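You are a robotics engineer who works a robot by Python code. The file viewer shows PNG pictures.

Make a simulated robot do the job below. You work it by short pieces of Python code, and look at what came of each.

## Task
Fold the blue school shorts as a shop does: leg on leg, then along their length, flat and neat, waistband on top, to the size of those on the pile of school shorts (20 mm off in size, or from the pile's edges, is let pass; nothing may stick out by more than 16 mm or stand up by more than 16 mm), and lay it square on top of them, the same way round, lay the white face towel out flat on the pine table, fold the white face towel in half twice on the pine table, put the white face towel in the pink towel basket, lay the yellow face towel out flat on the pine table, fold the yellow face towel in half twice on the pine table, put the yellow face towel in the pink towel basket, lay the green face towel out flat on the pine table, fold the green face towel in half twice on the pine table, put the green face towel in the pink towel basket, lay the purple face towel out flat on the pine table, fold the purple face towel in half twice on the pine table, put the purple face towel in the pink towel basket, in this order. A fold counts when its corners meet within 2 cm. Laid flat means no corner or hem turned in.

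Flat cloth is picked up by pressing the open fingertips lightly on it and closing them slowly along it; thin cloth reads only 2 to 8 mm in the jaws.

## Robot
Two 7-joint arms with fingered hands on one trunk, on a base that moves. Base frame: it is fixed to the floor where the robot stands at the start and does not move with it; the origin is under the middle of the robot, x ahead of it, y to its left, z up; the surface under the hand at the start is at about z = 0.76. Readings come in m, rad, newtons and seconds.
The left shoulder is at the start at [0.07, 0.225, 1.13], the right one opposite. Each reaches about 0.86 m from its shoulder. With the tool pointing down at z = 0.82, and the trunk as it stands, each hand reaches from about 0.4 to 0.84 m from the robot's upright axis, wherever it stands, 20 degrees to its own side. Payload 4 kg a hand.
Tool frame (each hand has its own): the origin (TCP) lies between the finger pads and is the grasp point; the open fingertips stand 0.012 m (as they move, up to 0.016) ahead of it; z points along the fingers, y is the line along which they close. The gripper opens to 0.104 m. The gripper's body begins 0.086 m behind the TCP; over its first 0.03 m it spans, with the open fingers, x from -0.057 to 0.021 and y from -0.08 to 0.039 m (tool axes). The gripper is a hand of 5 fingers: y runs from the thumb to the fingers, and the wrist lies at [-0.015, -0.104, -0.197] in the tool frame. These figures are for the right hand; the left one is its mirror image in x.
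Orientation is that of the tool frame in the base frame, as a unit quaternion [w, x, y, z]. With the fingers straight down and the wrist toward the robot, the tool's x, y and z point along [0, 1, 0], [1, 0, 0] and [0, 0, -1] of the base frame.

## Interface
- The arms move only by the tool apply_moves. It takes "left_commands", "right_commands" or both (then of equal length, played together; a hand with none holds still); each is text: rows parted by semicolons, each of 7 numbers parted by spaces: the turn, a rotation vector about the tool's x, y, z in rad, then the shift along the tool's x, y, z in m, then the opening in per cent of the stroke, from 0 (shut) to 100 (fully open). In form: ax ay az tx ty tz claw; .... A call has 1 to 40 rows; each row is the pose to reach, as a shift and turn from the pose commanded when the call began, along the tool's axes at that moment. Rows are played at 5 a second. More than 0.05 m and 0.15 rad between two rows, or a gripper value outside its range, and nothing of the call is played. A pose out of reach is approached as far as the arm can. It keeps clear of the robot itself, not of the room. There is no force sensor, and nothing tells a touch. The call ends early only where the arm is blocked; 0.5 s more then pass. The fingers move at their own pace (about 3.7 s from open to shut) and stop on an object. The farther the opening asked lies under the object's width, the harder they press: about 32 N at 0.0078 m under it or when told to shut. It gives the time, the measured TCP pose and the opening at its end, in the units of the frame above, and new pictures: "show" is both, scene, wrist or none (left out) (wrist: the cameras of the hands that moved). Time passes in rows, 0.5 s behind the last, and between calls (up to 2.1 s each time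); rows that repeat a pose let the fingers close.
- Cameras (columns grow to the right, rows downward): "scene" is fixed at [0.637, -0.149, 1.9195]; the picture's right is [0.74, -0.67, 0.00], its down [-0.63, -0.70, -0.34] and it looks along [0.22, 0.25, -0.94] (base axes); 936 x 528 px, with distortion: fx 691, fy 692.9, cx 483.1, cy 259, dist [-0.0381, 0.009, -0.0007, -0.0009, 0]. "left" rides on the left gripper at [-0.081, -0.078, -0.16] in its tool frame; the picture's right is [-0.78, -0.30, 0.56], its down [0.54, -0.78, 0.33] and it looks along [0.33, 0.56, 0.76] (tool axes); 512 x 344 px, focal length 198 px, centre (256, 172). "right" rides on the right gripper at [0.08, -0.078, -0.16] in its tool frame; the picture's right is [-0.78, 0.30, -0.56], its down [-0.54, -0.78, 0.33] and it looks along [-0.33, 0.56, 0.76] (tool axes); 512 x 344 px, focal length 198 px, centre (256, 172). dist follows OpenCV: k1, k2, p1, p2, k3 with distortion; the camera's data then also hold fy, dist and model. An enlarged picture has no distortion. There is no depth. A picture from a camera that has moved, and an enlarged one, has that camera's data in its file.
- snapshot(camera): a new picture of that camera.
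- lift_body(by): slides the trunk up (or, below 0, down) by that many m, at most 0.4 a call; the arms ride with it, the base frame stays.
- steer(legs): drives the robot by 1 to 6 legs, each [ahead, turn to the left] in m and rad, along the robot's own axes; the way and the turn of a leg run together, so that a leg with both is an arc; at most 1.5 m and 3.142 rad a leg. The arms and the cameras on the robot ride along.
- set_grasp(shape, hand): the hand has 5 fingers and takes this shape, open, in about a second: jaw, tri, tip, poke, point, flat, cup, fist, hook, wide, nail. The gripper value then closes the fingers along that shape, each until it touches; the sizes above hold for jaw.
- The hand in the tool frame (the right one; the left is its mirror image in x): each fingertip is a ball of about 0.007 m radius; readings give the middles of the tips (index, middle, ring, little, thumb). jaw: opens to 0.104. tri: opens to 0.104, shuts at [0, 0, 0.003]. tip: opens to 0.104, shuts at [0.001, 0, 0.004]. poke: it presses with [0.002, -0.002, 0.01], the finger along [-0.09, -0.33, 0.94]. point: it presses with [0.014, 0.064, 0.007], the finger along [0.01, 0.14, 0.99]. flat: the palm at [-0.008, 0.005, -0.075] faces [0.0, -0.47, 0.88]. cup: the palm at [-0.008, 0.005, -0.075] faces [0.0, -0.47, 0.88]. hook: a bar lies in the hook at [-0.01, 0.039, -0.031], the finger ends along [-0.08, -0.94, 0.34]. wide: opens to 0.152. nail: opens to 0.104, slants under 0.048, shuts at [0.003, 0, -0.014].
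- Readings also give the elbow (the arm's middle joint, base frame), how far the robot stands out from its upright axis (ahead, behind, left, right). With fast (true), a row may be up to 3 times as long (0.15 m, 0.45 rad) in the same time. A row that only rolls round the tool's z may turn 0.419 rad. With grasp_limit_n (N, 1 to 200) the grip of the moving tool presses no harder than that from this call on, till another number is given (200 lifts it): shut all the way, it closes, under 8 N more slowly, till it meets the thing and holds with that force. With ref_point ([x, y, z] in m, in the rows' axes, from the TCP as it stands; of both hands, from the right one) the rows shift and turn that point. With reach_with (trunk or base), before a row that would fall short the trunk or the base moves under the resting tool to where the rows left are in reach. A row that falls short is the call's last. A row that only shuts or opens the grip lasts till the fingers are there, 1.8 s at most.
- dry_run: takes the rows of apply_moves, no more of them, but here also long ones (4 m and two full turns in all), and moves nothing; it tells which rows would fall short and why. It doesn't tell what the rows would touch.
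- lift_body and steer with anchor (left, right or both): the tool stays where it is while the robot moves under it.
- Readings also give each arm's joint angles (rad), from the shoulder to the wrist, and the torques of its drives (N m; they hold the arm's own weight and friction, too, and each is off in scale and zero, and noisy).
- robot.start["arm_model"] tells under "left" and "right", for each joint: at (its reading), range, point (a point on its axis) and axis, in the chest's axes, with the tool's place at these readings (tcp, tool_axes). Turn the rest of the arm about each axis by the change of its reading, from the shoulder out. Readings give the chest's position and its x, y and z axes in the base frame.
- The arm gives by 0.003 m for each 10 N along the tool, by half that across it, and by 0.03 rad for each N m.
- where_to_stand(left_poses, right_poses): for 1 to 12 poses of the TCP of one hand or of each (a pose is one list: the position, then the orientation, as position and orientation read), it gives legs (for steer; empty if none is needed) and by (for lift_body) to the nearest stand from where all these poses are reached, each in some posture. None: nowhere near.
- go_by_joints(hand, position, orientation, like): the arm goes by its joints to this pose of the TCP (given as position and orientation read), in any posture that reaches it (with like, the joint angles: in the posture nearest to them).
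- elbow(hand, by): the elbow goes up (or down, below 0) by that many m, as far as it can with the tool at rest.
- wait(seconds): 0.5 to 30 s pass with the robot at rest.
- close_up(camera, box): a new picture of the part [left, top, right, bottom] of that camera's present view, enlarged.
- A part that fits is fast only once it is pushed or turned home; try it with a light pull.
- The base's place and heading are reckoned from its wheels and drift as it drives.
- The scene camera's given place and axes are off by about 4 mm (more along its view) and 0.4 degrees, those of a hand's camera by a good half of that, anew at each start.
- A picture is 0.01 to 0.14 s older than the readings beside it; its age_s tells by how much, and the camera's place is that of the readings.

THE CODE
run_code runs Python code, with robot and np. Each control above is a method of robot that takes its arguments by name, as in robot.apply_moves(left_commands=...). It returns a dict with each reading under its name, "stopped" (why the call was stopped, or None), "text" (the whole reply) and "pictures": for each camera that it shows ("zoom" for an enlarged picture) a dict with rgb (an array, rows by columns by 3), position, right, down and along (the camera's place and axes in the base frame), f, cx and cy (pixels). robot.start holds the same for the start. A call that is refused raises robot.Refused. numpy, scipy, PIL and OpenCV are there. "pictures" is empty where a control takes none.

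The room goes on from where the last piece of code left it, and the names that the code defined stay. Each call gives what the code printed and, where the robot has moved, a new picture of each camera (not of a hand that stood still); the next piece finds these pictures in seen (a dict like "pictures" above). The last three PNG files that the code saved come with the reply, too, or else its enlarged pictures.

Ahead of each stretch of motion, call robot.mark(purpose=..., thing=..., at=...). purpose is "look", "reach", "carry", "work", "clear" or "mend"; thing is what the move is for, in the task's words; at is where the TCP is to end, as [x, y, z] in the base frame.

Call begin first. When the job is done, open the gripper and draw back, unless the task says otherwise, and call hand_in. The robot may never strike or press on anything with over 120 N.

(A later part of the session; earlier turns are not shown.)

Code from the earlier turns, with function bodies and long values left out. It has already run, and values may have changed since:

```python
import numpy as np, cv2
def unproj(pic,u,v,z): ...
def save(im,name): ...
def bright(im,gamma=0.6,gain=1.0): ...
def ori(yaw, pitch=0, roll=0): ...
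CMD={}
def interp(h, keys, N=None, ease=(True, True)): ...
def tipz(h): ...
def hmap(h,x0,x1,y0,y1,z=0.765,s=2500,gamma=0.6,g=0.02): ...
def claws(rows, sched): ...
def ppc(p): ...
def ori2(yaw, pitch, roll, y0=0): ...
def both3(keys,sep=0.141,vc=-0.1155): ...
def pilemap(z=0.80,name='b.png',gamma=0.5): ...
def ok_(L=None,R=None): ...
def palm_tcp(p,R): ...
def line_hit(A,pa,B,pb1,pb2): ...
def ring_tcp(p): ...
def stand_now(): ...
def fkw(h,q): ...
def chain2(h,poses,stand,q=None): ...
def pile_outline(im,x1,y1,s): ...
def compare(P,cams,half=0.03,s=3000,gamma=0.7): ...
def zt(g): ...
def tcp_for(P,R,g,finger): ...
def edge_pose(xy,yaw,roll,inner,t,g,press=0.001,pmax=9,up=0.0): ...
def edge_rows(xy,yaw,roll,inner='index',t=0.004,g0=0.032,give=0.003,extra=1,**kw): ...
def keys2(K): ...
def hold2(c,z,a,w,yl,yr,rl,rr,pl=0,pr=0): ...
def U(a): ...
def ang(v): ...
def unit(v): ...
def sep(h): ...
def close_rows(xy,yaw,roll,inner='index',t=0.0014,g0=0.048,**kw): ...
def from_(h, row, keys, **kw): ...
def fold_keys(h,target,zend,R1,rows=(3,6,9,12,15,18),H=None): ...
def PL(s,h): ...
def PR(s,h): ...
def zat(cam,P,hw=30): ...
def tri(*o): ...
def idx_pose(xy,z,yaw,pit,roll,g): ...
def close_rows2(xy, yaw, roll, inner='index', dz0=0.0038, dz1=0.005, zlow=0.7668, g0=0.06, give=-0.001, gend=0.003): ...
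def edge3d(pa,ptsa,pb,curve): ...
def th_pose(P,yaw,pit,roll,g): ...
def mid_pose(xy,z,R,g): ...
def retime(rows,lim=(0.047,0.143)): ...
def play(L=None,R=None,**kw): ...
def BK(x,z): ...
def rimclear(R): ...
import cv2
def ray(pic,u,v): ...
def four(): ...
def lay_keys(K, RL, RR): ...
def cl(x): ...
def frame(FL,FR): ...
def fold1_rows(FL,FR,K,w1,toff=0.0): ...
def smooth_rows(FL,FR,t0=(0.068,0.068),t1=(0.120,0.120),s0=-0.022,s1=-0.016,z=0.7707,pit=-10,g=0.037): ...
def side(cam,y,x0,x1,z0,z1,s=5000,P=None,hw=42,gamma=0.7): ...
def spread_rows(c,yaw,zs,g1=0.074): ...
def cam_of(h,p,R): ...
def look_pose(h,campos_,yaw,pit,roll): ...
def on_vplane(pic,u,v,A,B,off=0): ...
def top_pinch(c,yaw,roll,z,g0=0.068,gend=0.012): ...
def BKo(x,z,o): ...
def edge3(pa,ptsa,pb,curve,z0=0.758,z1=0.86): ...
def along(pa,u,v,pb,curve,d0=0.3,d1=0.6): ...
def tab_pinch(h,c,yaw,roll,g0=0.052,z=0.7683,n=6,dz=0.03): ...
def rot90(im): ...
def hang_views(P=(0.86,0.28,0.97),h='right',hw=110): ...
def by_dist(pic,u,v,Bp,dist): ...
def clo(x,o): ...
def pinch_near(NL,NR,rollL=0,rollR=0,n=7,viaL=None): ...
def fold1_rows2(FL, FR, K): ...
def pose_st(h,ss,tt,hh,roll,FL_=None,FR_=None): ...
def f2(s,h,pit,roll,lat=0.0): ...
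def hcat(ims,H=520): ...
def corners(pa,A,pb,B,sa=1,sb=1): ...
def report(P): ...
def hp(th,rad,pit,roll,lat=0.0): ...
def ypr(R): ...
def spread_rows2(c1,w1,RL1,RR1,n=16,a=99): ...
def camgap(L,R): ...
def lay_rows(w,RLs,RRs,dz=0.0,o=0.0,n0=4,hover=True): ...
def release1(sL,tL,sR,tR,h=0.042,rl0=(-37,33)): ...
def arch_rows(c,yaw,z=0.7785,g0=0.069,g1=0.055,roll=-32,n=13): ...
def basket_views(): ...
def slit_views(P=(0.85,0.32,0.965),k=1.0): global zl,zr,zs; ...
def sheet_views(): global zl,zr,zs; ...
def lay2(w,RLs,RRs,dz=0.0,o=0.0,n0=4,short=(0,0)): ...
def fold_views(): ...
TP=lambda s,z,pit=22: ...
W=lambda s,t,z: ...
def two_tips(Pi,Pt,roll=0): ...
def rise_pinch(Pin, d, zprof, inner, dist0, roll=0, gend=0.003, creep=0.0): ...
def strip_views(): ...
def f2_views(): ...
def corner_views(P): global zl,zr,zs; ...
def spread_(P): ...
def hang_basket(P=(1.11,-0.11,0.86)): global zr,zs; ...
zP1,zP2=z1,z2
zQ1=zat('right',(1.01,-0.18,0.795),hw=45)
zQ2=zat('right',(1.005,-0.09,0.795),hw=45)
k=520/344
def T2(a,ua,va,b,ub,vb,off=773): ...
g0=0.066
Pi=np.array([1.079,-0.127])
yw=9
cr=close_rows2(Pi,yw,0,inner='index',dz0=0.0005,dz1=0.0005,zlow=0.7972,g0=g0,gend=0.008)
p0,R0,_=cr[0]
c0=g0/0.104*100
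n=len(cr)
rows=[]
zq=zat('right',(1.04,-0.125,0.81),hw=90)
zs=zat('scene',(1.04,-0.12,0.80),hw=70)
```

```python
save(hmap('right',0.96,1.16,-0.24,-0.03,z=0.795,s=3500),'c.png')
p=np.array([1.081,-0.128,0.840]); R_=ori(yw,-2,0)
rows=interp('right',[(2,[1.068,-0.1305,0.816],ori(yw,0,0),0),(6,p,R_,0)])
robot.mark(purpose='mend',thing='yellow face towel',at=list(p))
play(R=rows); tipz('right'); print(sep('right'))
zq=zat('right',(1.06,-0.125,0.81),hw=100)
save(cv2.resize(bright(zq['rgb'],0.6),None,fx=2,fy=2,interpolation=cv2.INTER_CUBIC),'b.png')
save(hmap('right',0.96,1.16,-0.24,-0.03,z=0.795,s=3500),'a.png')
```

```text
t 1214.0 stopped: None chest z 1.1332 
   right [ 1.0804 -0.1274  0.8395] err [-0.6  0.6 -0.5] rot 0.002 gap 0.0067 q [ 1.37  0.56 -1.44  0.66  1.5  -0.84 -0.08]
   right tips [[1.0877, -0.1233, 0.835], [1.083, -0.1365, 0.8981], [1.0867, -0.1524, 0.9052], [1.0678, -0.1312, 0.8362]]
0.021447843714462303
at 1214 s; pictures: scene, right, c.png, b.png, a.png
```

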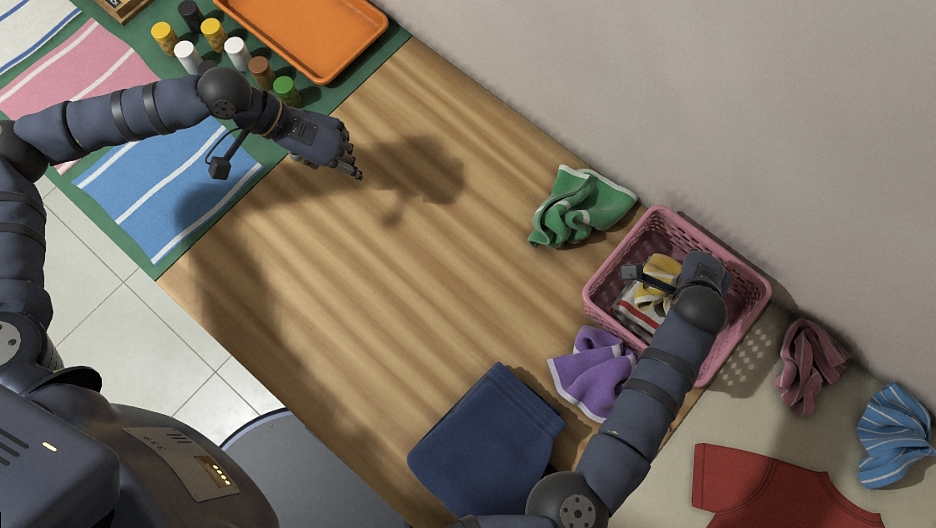

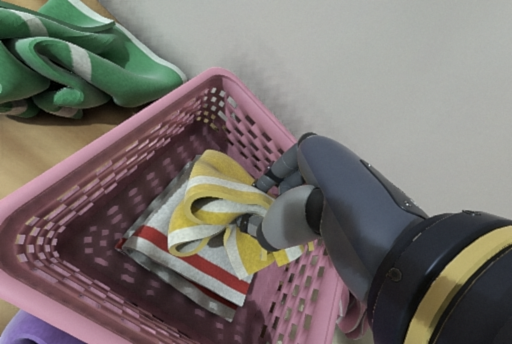

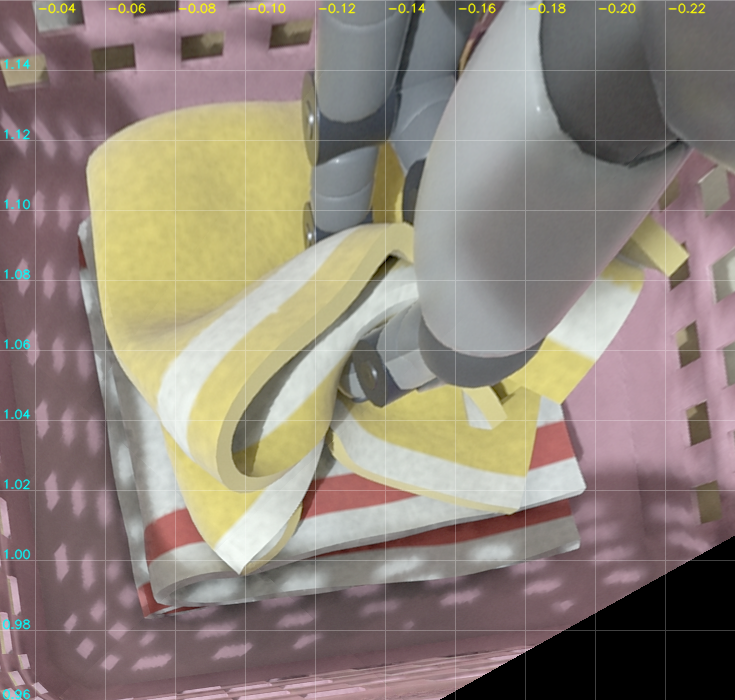

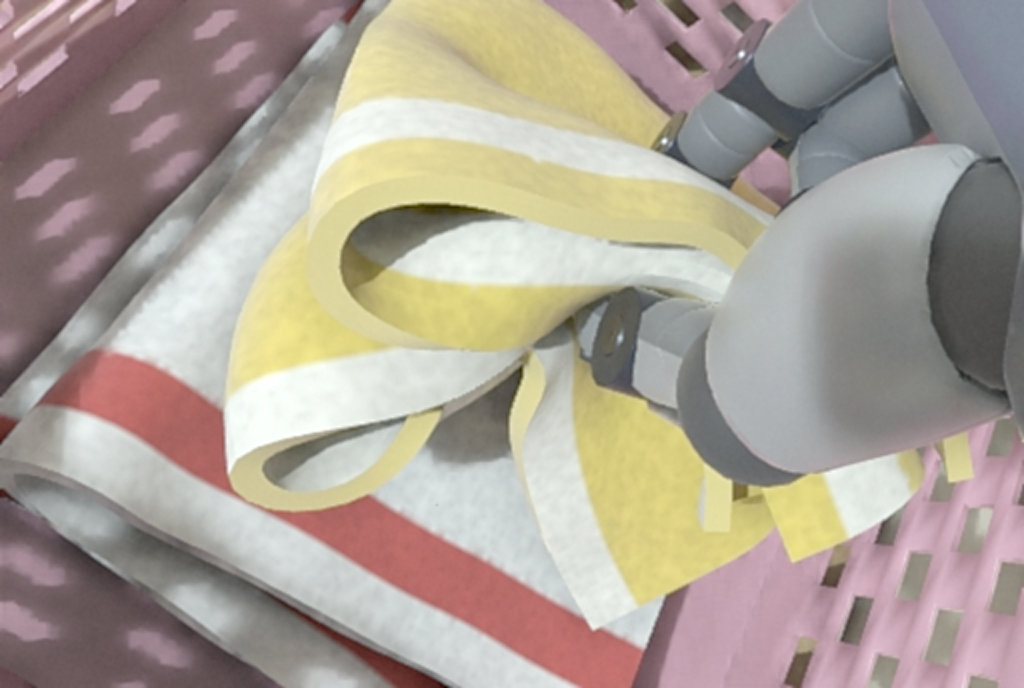

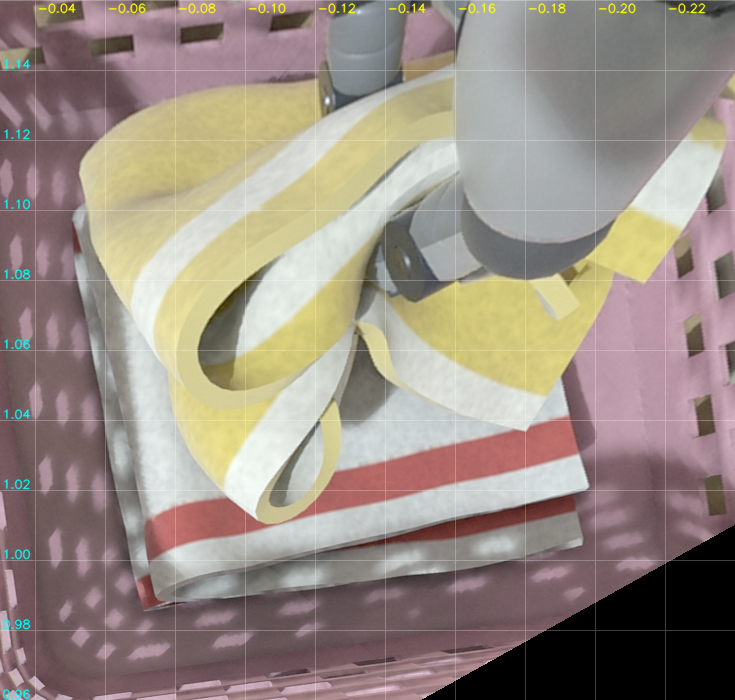

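```python
Pi3=CMD['right'][0]+CMD['right'][1]@np.array([0,(0.008+0.017)/2,zt(0.008)])
rows=[]
for i,c in enumerate([12,18,24,30,36]):
    g=c/100*0.104; R_=ori(yw,np.interp(i,[0,4],[-4,-9]),0)
    rows.append((tcp_for(Pi3-np.array([0.0008*(i+1),0,0]),R_,g,'index'),R_,c))
robot.mark(purpose='mend',thing='yellow face towel',at=list(rows[-1][0]))
play(R=rows); tipz('right'); print(sep('right'))
zq=zat('right',(1.05,-0.125,0.81),hw=100)
save(cv2.resize(bright(zq['rgb'],0.6),None,fx=2,fy=2,interpolation=cv2.INTER_CUBIC),'b.png')
save(hmap('right',0.96,1.16,-0.24,-0.03,z=0.80,s=3500),'a.png')
```

```text
t 1215.5 stopped: None chest z 1.1332 
   right [ 1.0625 -0.1323  0.8424] err [-1.2  0.1 -0.3] rot 0.003 gap 0.0369 q [ 1.4   0.52 -1.43  0.59  1.52 -0.99 -0.12]
   right tips [[1.0866, -0.1245, 0.835], [1.069, -0.1396, 0.8901], [1.0717, -0.1566, 0.898], [1.0361, -0.1398, 0.8432]]
0.053413575053538595
at 1216 s; pictures: scene, right, b.png, a.png
```

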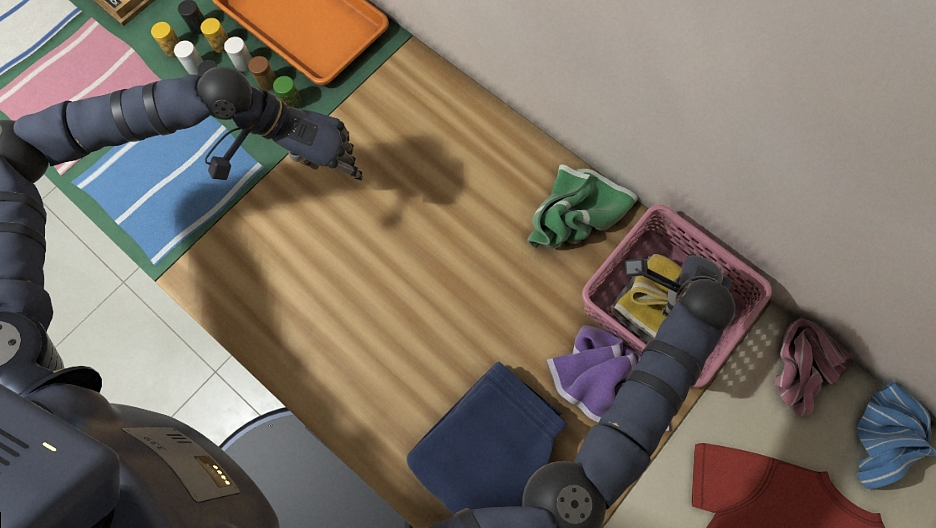

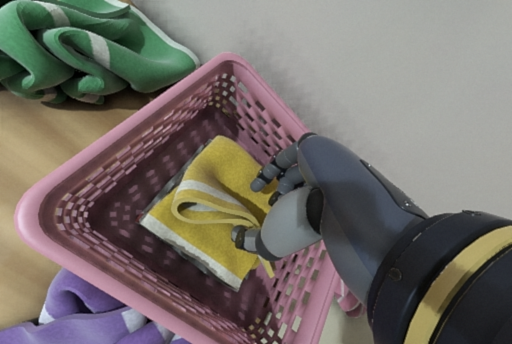

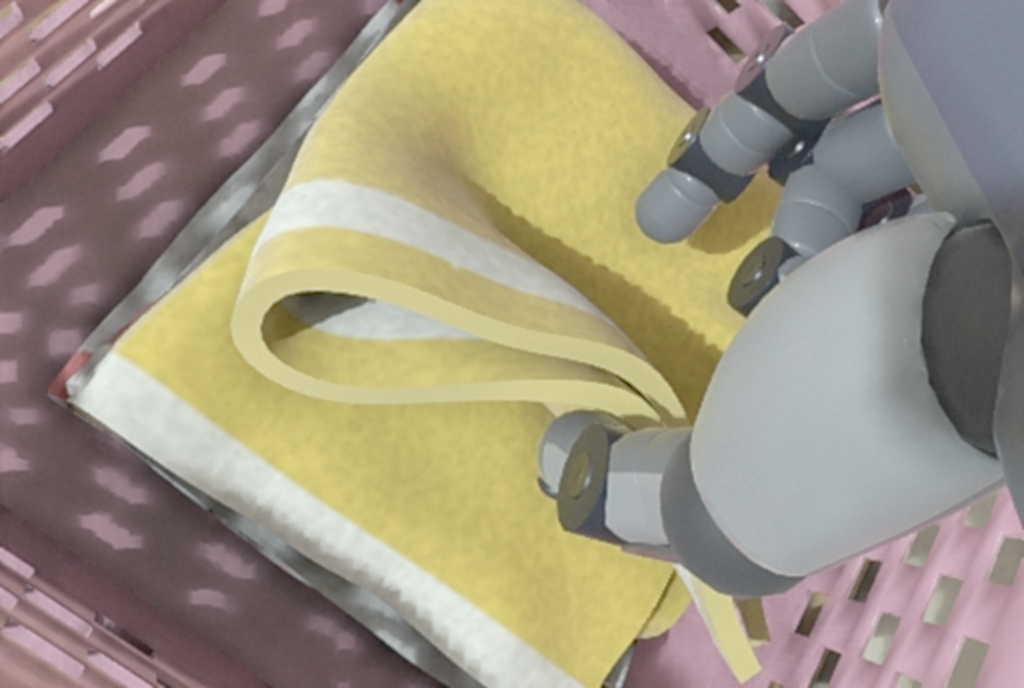

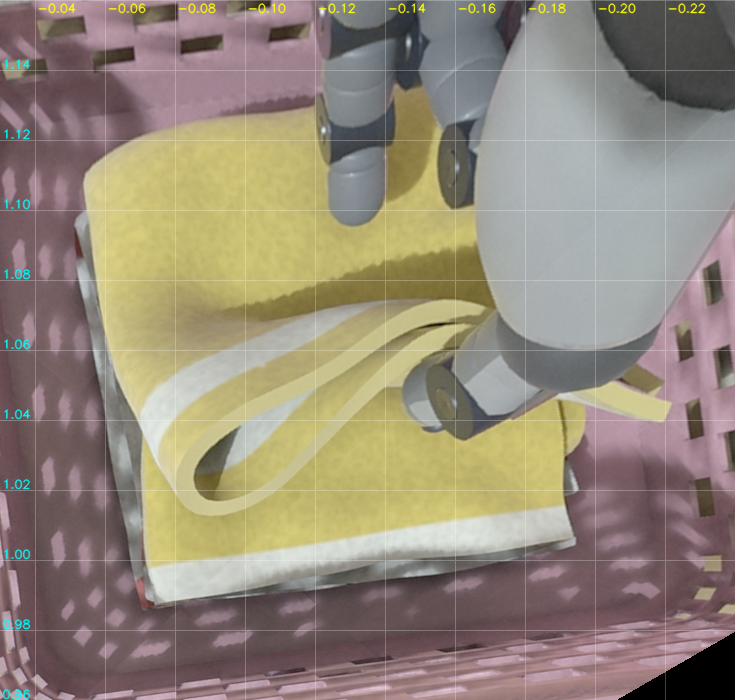

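```python
zR1=zat('right',(1.025,-0.185,0.795),hw=30); zR2=zat('right',(1.0,-0.11,0.795),hw=45)
save(hcat([bright(zR1['rgb'],0.6),bright(zR2['rgb'],0.6)]),'a.png')
zs=zat('scene',(1.01,-0.11,0.795),hw=40); save(bright(zs['rgb'],0.6),'b.png')
```

```text
at 1216 s; pictures: a.png, b.png
```

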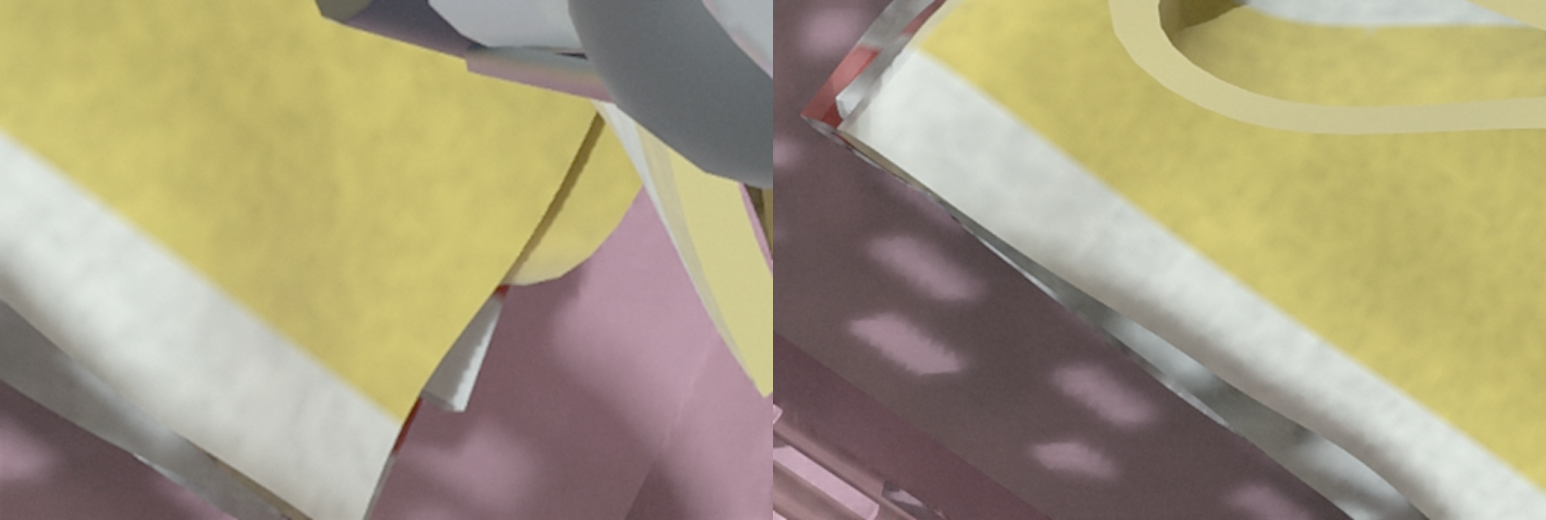

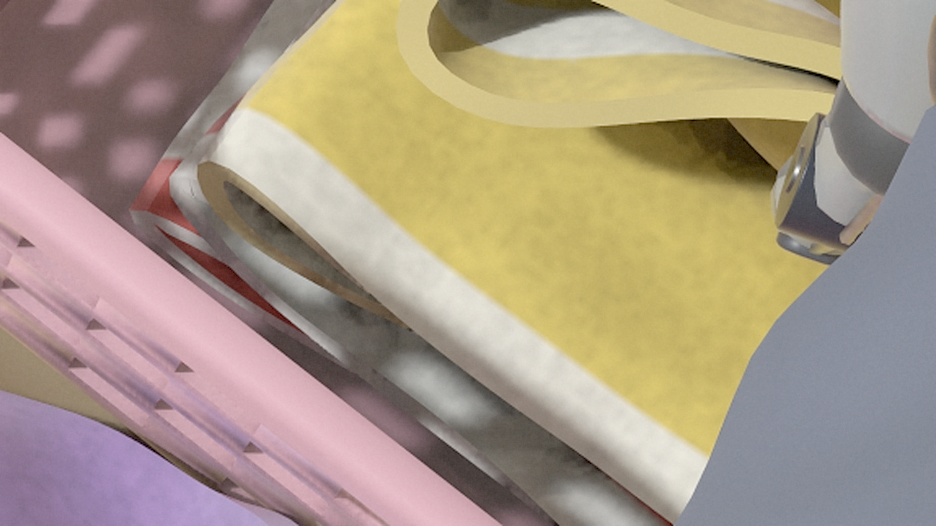

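```python
g0=0.068; c0=g0/0.104*100; Pi=np.array([1.079,-0.143])
p,R_=idx_pose(Pi,0.829,yw,-5,0,g0)
rows=interp('right',[(5,p,R_,c0)])
rows=claws(rows,{i:c for i,c in enumerate([42,48,54,60,c0])})
print(rimclear(rows))
robot.mark(purpose='mend',thing='yellow face towel',at=list(p))
play(R=rows); tipz('right')
zq=zat('right',(1.04,-0.135,0.81),hw=100)
save(cv2.resize(bright(zq['rgb'],0.6),None,fx=2,fy=2,interpolation=cv2.INTER_CUBIC),'b.png')
save(hmap('right',0.96,1.16,-0.24,-0.03,z=0.80,s=3500),'a.png')
```

```text
[0.065 0.058 0.05  0.042 0.039]
t 1217.2 stopped: None chest z 1.1336 
   right [ 1.038  -0.1556  0.8345] err [-0.9  0.5 -0.6] rot 0.005 gap 0.0657 q [ 1.37  0.74 -1.5   0.93  1.47 -0.87  0.05]
   right tips [[1.0768, -0.1429, 0.8273], [1.0399, -0.1642, 0.8812], [1.043, -0.1802, 0.8905], [0.9979, -0.1697, 0.8351]]
at 1217 s; pictures: scene, right, b.png, a.png
```

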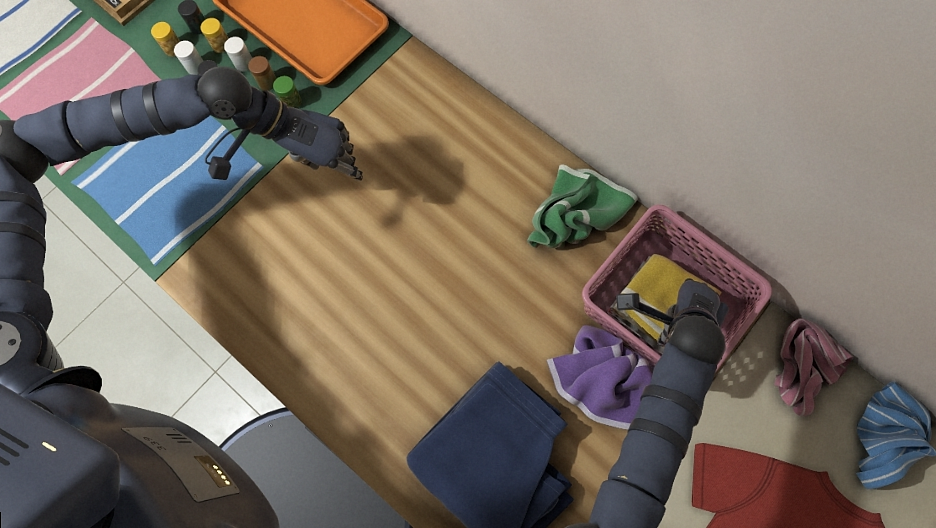

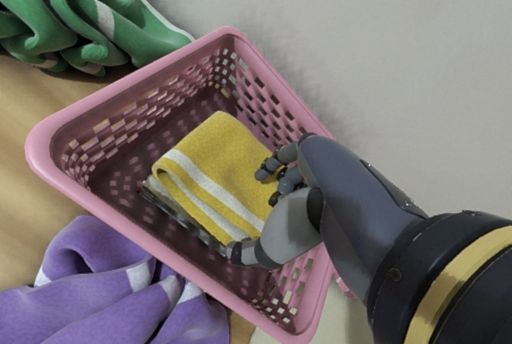

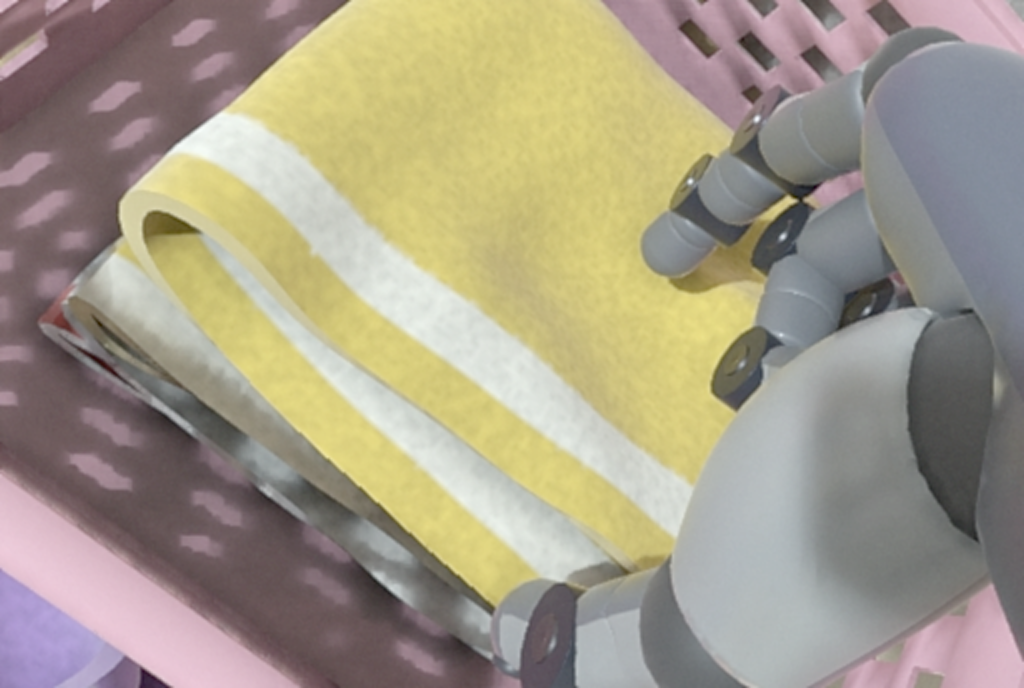

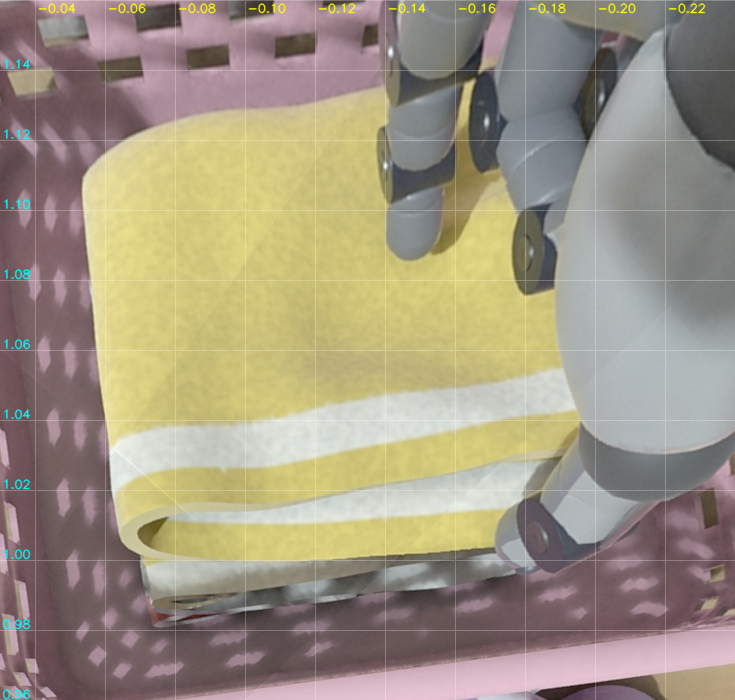

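```python
print(yw, ypr(CMD['right'][1]), CMD['right'][0])
```

```text
9 [ 9. -5.  0.] [ 1.0389 -0.1561  0.8351]
at 1217 s; pictures: none, as the robot has not moved
```

```python
R0=np.array([[0,1,0],[1,0,0],[0,0,-1.]])
print(ypr(CMD['right'][1]), ypr(CMD['left'][1]), CMD['right'][0], CMD['right'][2])
```

```text
[18.  -4.6  0.8] [-60.   5.   8.] [ 1.0389 -0.1561  0.8351] 65.3846153846154
at 1217 s; pictures: none, as the robot has not moved
```

```python
yw=9; g0=0.072; c0=g0/0.104*100; Pi=np.array([1.081,-0.143])
def gather(Pi,yw,g0,zi,zth,gend=0.008):
    n_=int(np.ceil(g0/0.0058))+1; out=[]
    for i in range(n_+1):
        g=max(gend,g0-0.029*(0.2*i+0.05)) if i else g0; s=g+0.017
        zt_=np.interp(i,[0,4,7],[zth,zth,zi])
        Rm=ori(yw,np.degrees(np.arcsin((zi-zt_)/s)),0)
        out.append((tcp_for([Pi[0],Pi[1],zi+0.0008*(i>=n_-1)],Rm,g,'index'),Rm,0))
    return out
cr=gather(Pi,yw,g0,0.7975,0.7995)
pa,Ra,_=cr[0]
rows=interp('right',[(2,pa+[0,0,0.027],Ra,c0),(6,pa,Ra,c0)])
rows=[(a,b,c0+(2 if 0 else 0)) for a,b,_ in rows]
print(rimclear(rows+cr[1:]).min())
robot.mark(purpose='mend',thing='yellow face towel',at=list(cr[-1][0]))
play(R=rows,grasp_limit_n=18); tipz('right')
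zq=zat('right',(1.03,-0.14,0.80),hw=80)
save(cv2.resize(bright(zq['rgb'],0.6),None,fx=2,fy=2,interpolation=cv2.INTER_CUBIC),'b.png')
```

```text
0.01
t 1218.7 stopped: None chest z 1.1336 
   right [ 1.037  -0.1495  0.8025] err [-0.1  0.5  1.4] rot 0.001 gap 0.0703 q [ 1.32  0.75 -1.56  1.03  1.25 -0.76  0.41]
   right tips [[1.079, -0.1429, 0.7975], [1.0348, -0.1584, 0.8492], [1.0348, -0.1747, 0.8584], [0.9942, -0.1559, 0.7997]]
at 1219 s; pictures: scene, right, b.png
```

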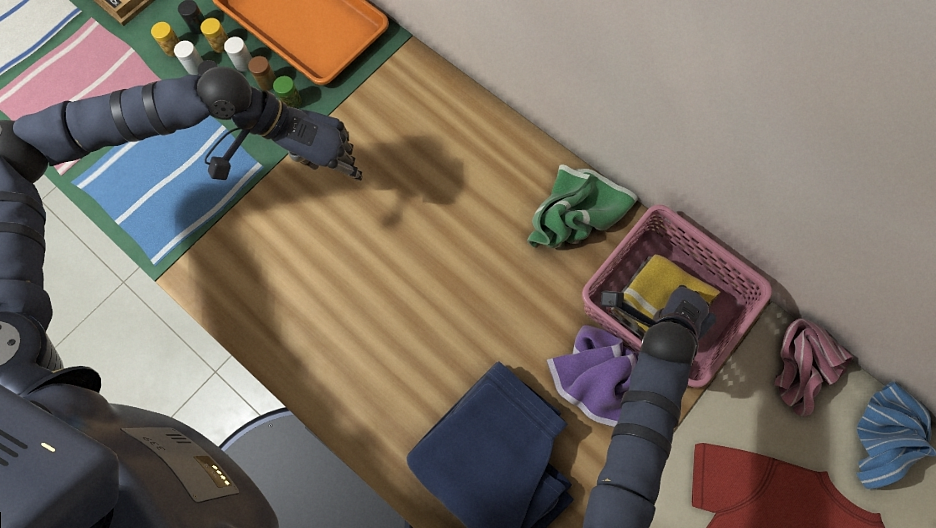

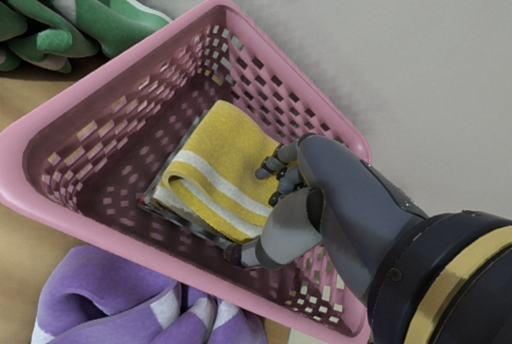

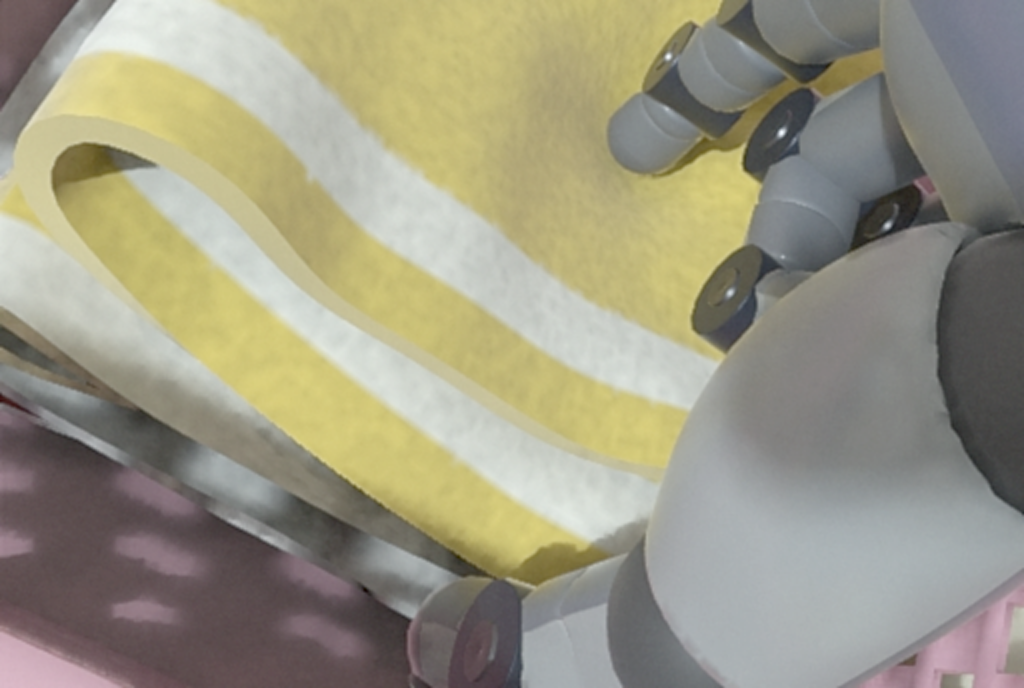

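```python
rows=cr[1:]+[cr[-1]]
pe=rows[-1][0]
rows+=from_('right',rows[-1],[(4,pe+[0.004,0.001,0.03],ori(yw,-3,0),0)])
play(R=rows,grasp_limit_n=18); tipz('right'); print(sep('right'))
zq=zat('right',(1.05,-0.14,0.81),hw=100)
save(cv2.resize(bright(zq['rgb'],0.6),None,fx=2,fy=2,interpolation=cv2.INTER_CUBIC),'b.png')
save(hmap('right',0.96,1.16,-0.24,-0.03,z=0.80,s=3500),'a.png')
```

```text
t 1223.1 stopped: None chest z 1.1334 
   right [ 1.0719 -0.1431  0.8323] err [-0.8  0.9 -0.2] rot 0.004 gap 0.0103 q [ 1.39  0.61 -1.53  0.76  1.41 -0.83  0.2 ]
   right tips [[1.0816, -0.1398, 0.8279], [1.074, -0.1514, 0.8902], [1.0743, -0.1687, 0.898], [1.054, -0.1466, 0.8296]]
0.028502806879323307
at 1223 s; pictures: scene, right, b.png, a.png
```

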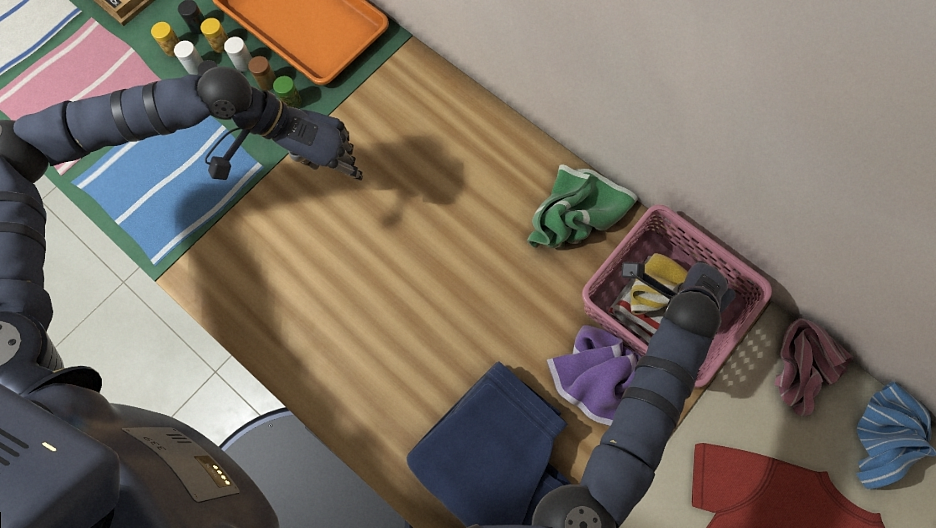

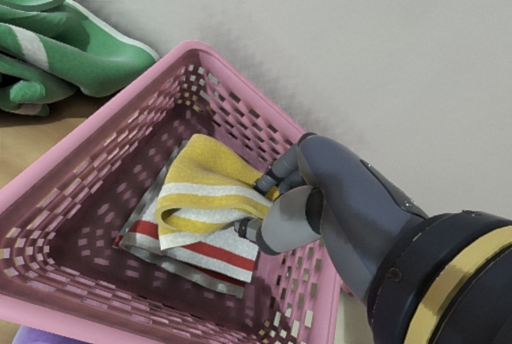

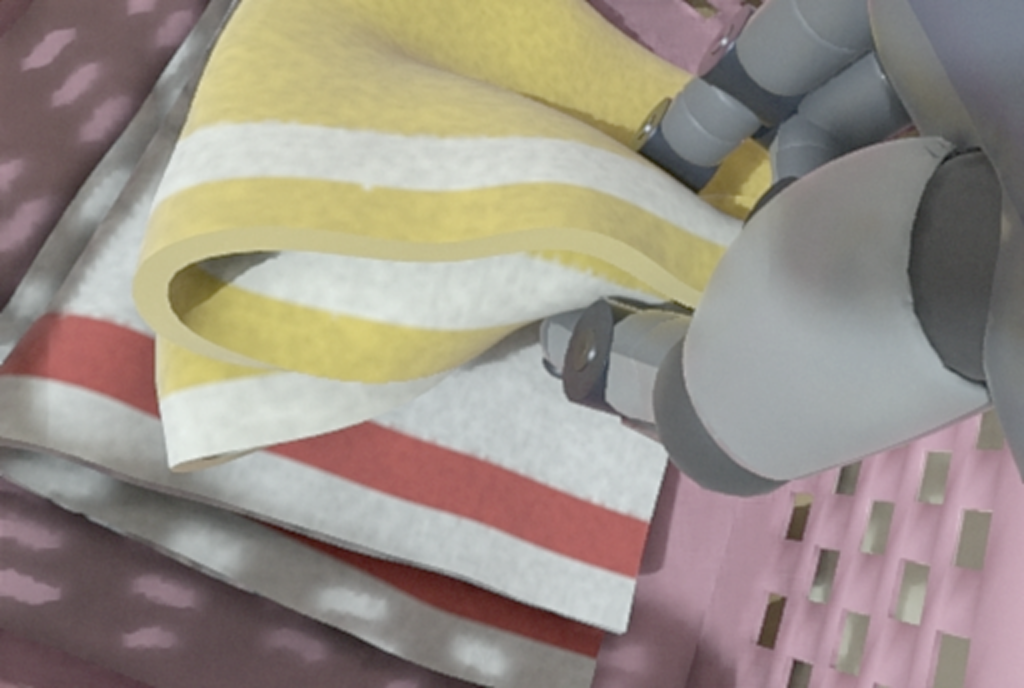

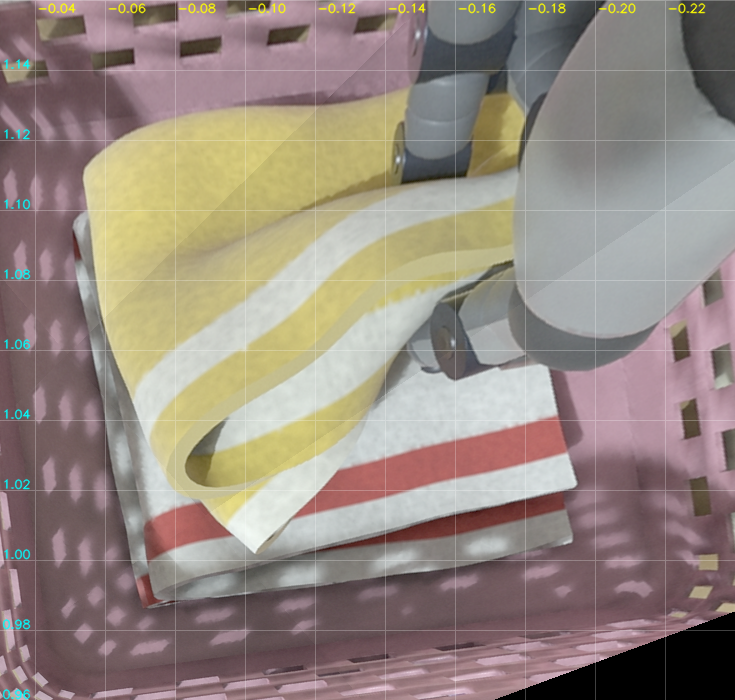

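```python
pr=np.array([1.080,-0.143,0.856]); Rr=ori(yw-2,-16,0)
rows=interp('right',[(5,pr,Rr,0)])
Pi3=pr+Rr@np.array([0,(0.010+0.017)/2,zt(0.010)])
for i,c in enumerate([15,21,27,33,39]):
    g=c/100*0.104; Rm=ori(yw-2,np.interp(i,[0,4],[-16,-10]),0)
    rows.append((tcp_for(Pi3-np.array([0.0008*(i+1),0,0]),Rm,g,'index'),Rm,c))
robot.mark(purpose='mend',thing='yellow face towel',at=list(rows[-1][0]))
play(R=rows); tipz('right'); print(sep('right'))
zq=zat('right',(1.05,-0.14,0.81),hw=100)
save(cv2.resize(bright(zq['rgb'],0.6),None,fx=2,fy=2,interpolation=cv2.INTER_CUBIC),'b.png')
save(hmap('right',0.96,1.16,-0.24,-0.03,z=0.80,s=3500),'a.png')
```

```text
DRY: right hand would fall short: row 4, 5, 6, 7 (row 4: the arm is stretched; short by 0.005 m and 0.052 rad; another posture of the arm reaches the last pose; with reach_with the robot looks for a place from which the rows are in reach)
Traceback (most recent call last):
  File "code491", line 9, in <module>
    play(R=rows); tipz('right'); print(sep('right'))
    ~~~~^^^^^^^^
  File "code168", line 22, in play
    return _play0(rows.get('left'),rows.get('right'),**kw)
  File "code29", line 20, in play
    if not ok: raise RuntimeError('not in reach; nothing moved')
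               ^^^^^^^^^^^^^^^^^^^^^^^^^^^^^^^^^^^^^^^^^^^^^^^^^
RuntimeError: not in reach; nothing moved
at 1223 s; pictures: scene
```

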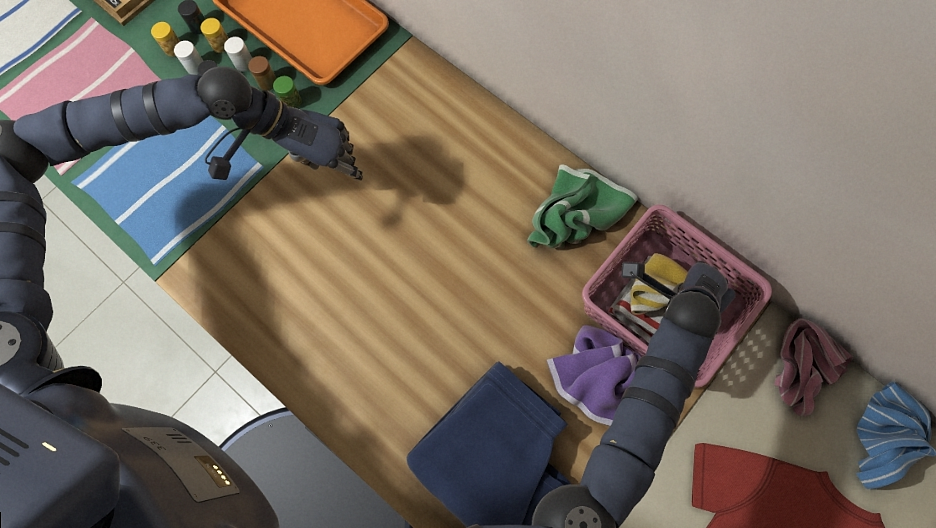

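```python
pr=np.array([1.076,-0.143,0.857]); Rr=ori(yw-2,-7,0)
rows=interp('right',[(4,pr,Rr,0)])
Pi3=pr+Rr@np.array([0,(0.010+0.017)/2,zt(0.010)])
for i,c in enumerate([15,21,27,33,39]):
    g=c/100*0.104; Rm=ori(yw-2,np.interp(i,[0,4],[-8,-9]),0)
    rows.append((tcp_for(Pi3-np.array([0.0008*(i+1),0,0]),Rm,g,'index'),Rm,c))
robot.mark(purpose='mend',thing='yellow face towel',at=list(rows[-1][0]))
play(R=rows); tipz('right'); print(sep('right'))
zq=zat('right',(1.05,-0.14,0.81),hw=100)
save(cv2.resize(bright(zq['rgb'],0.6),None,fx=2,fy=2,interpolation=cv2.INTER_CUBIC),'b.png')
save(hmap('right',0.96,1.16,-0.24,-0.03,z=0.80,s=3500),'a.png')
```

```text
t 1225.5 stopped: None chest z 1.1334 
   right [ 1.0564 -0.1447  0.8585] err [-0.7  0.1 -0.4] rot 0.002 gap 0.0416 q [ 1.45  0.6  -1.53  0.75  1.42 -1.    0.23]
   right tips [[1.0834, -0.1416, 0.8494], [1.0611, -0.1532, 0.9052], [1.0609, -0.1697, 0.9151], [1.0272, -0.1481, 0.8602]]
0.05762646961249665
at 1226 s; pictures: scene, right, b.png, a.png
```

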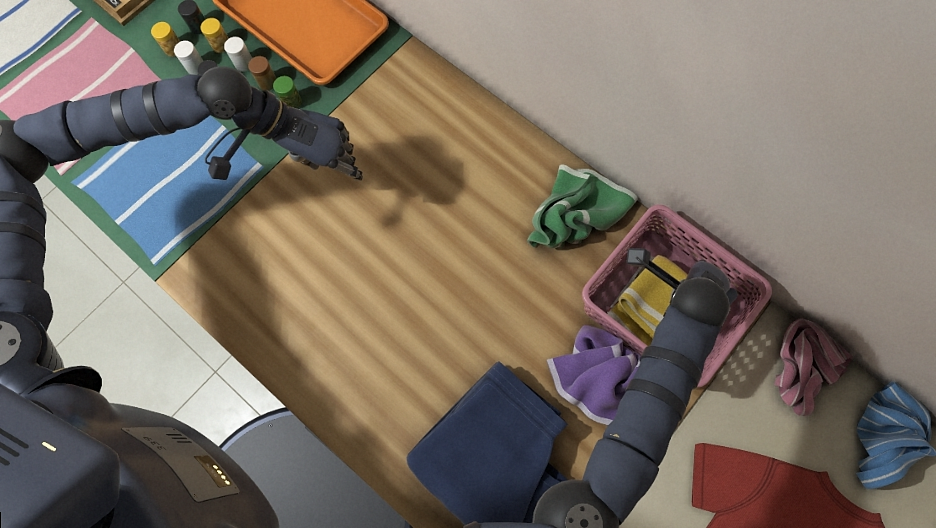

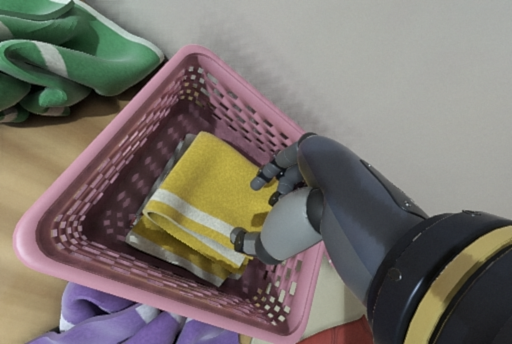

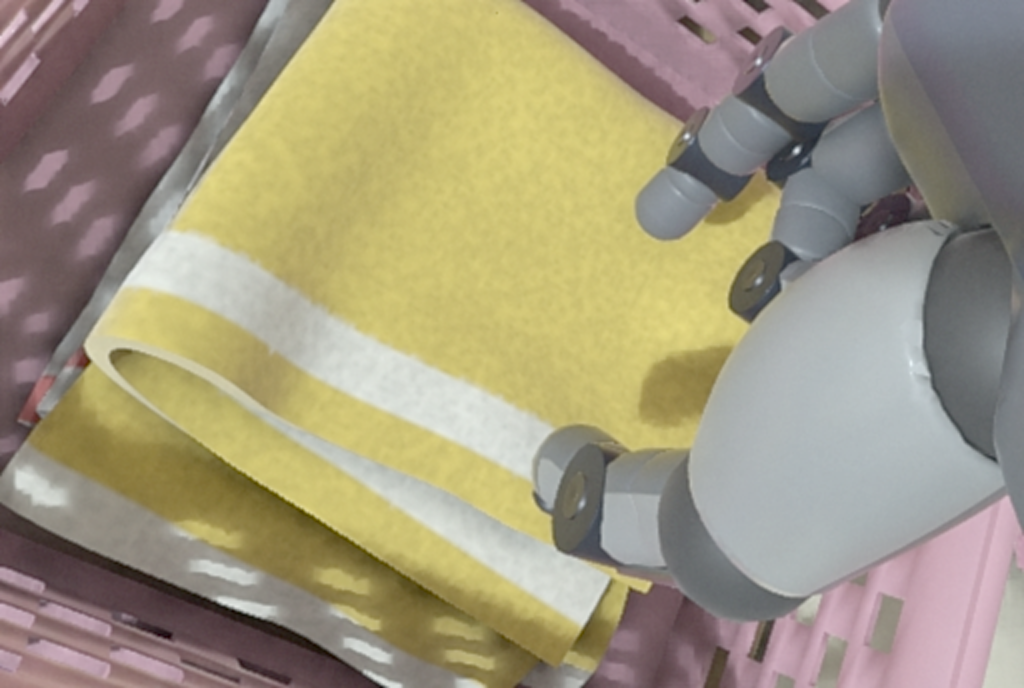

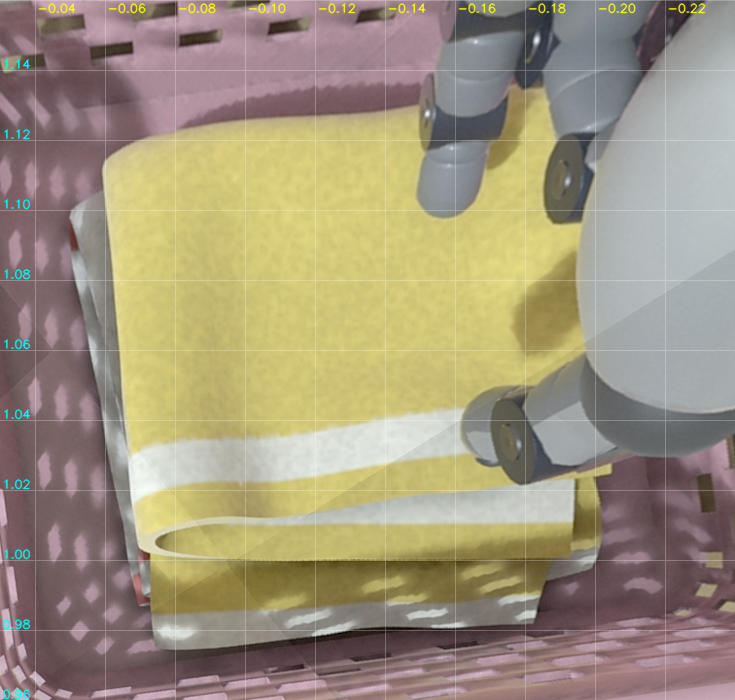

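```python
zS1=zat('right',(1.003,-0.19,0.80),hw=40); zS2=zat('right',(0.995,-0.085,0.80),hw=40)
save(hcat([bright(zS1['rgb'],0.6),bright(zS2['rgb'],0.6)]),'a.png'); print(zS1['position'])
zs=zat('scene',(1.0,-0.10,0.795),hw=40); save(bright(zs['rgb'],0.6),'b.png')
```

```text
[ 0.9939 -0.0715  1.0283]
at 1226 s; pictures: a.png, b.png
```

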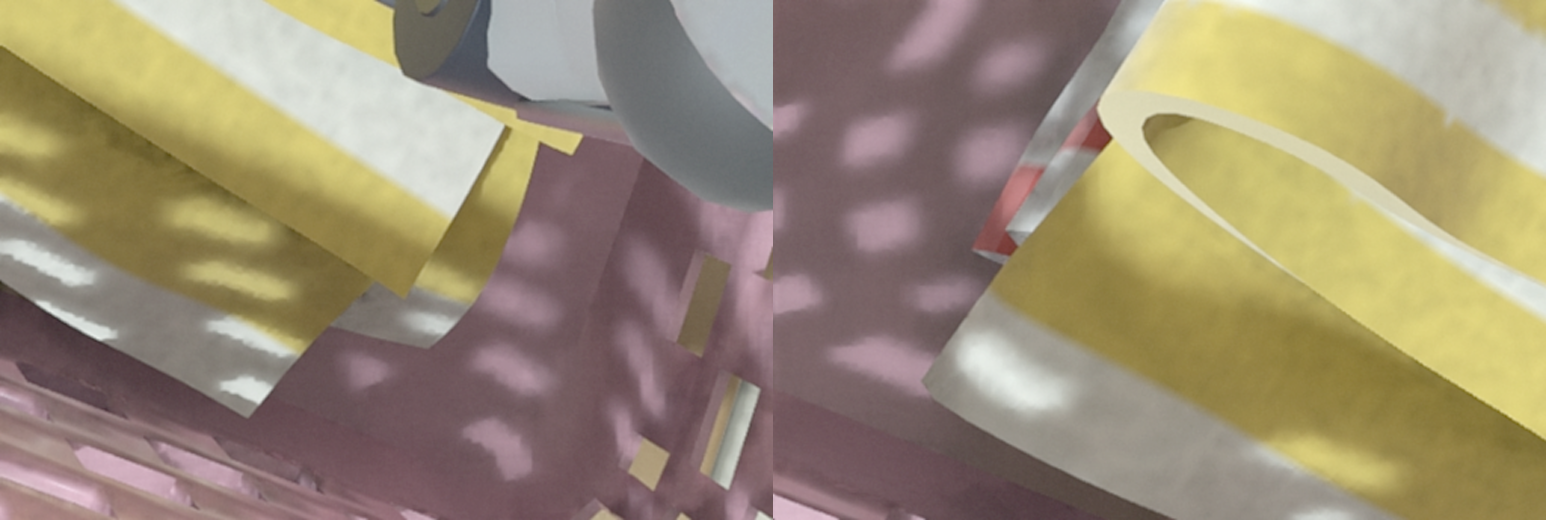

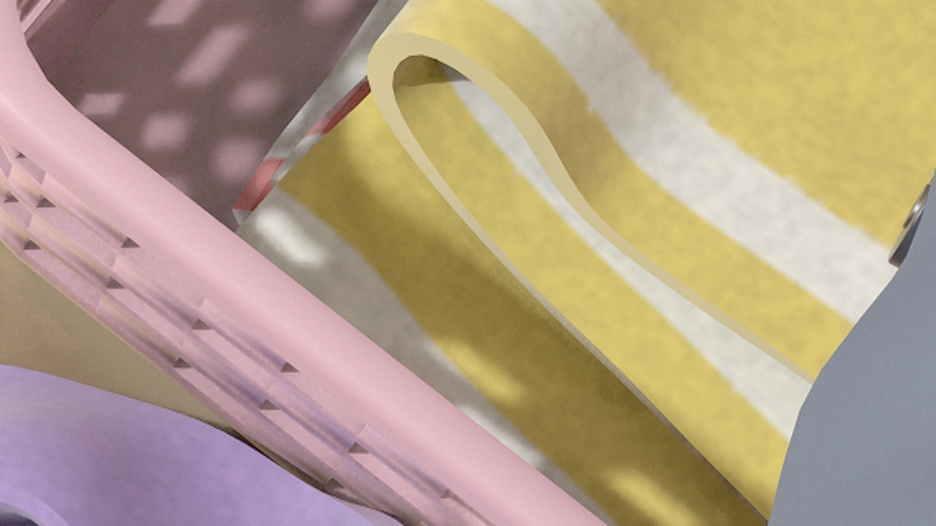

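```python
k=520/344
for nm,u,v,z in [('c1',430,348,0.781),('c2',248,417,0.788),('c3',403,297,0.802),('c4',573,154,0.811)]:
    print(nm,unproj(zS1,u/k,v/k,z).round(4))
g=0.078; c=g/0.104*100; ys=3; pt=7
A=np.array([1.031,-0.158,0.8005]); B=np.array([1.017,-0.159,0.7995])
pa,Ra=th_pose(A,ys,pt,0,g); pb,_=th_pose(B,ys,pt,0,g)
rows=interp('right',[(5,pa+[0,0,0.03],Ra,c),(9,pa,Ra,c),(13,pb,Ra,c)])
rows=claws(rows,{0:47,1:54,2:61,3:68,**{i:c for i in range(4,13)}})
print(rimclear(rows), pa)
robot.mark(purpose='mend',thing='yellow face towel',at=list(pb))
play(R=rows); tipz('right')
zq=zat('right',(1.03,-0.14,0.81),hw=90)
save(cv2.resize(bright(zq['rgb'],0.6),None,fx=2,fy=2,interpolation=cv2.INTER_CUBIC),'b.png')
save(hmap('right',0.96,1.16,-0.24,-0.03,z=0.80,s=3500),'a.png')
```

```text
c1 [ 0.9979 -0.2098  0.781 ]
c2 [ 0.9812 -0.1883  0.788 ]
c3 [ 1.0006 -0.1918  0.802 ]
c4 [ 1.0233 -0.1984  0.811 ]
[0.07  0.068 0.063 0.057 0.052 0.047 0.04  0.034 0.031 0.029 0.026 0.022 0.02 ] [ 1.0778 -0.1555  0.8088]
t 1228.6 stopped: None chest z 1.1335 
   right [ 1.0632 -0.1563  0.8087] err [-0.6  0.2  0.9] rot 0.004 gap 0.0796 q [ 1.33  0.75 -1.61  1.04  1.06 -0.64  0.68]
   right tips [[1.1083, -0.1531, 0.8101], [1.0544, -0.1658, 0.8546], [1.0505, -0.1823, 0.8635], [1.0166, -0.1572, 0.801]]
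at 1229 s; pictures: scene, right, b.png, a.png
```

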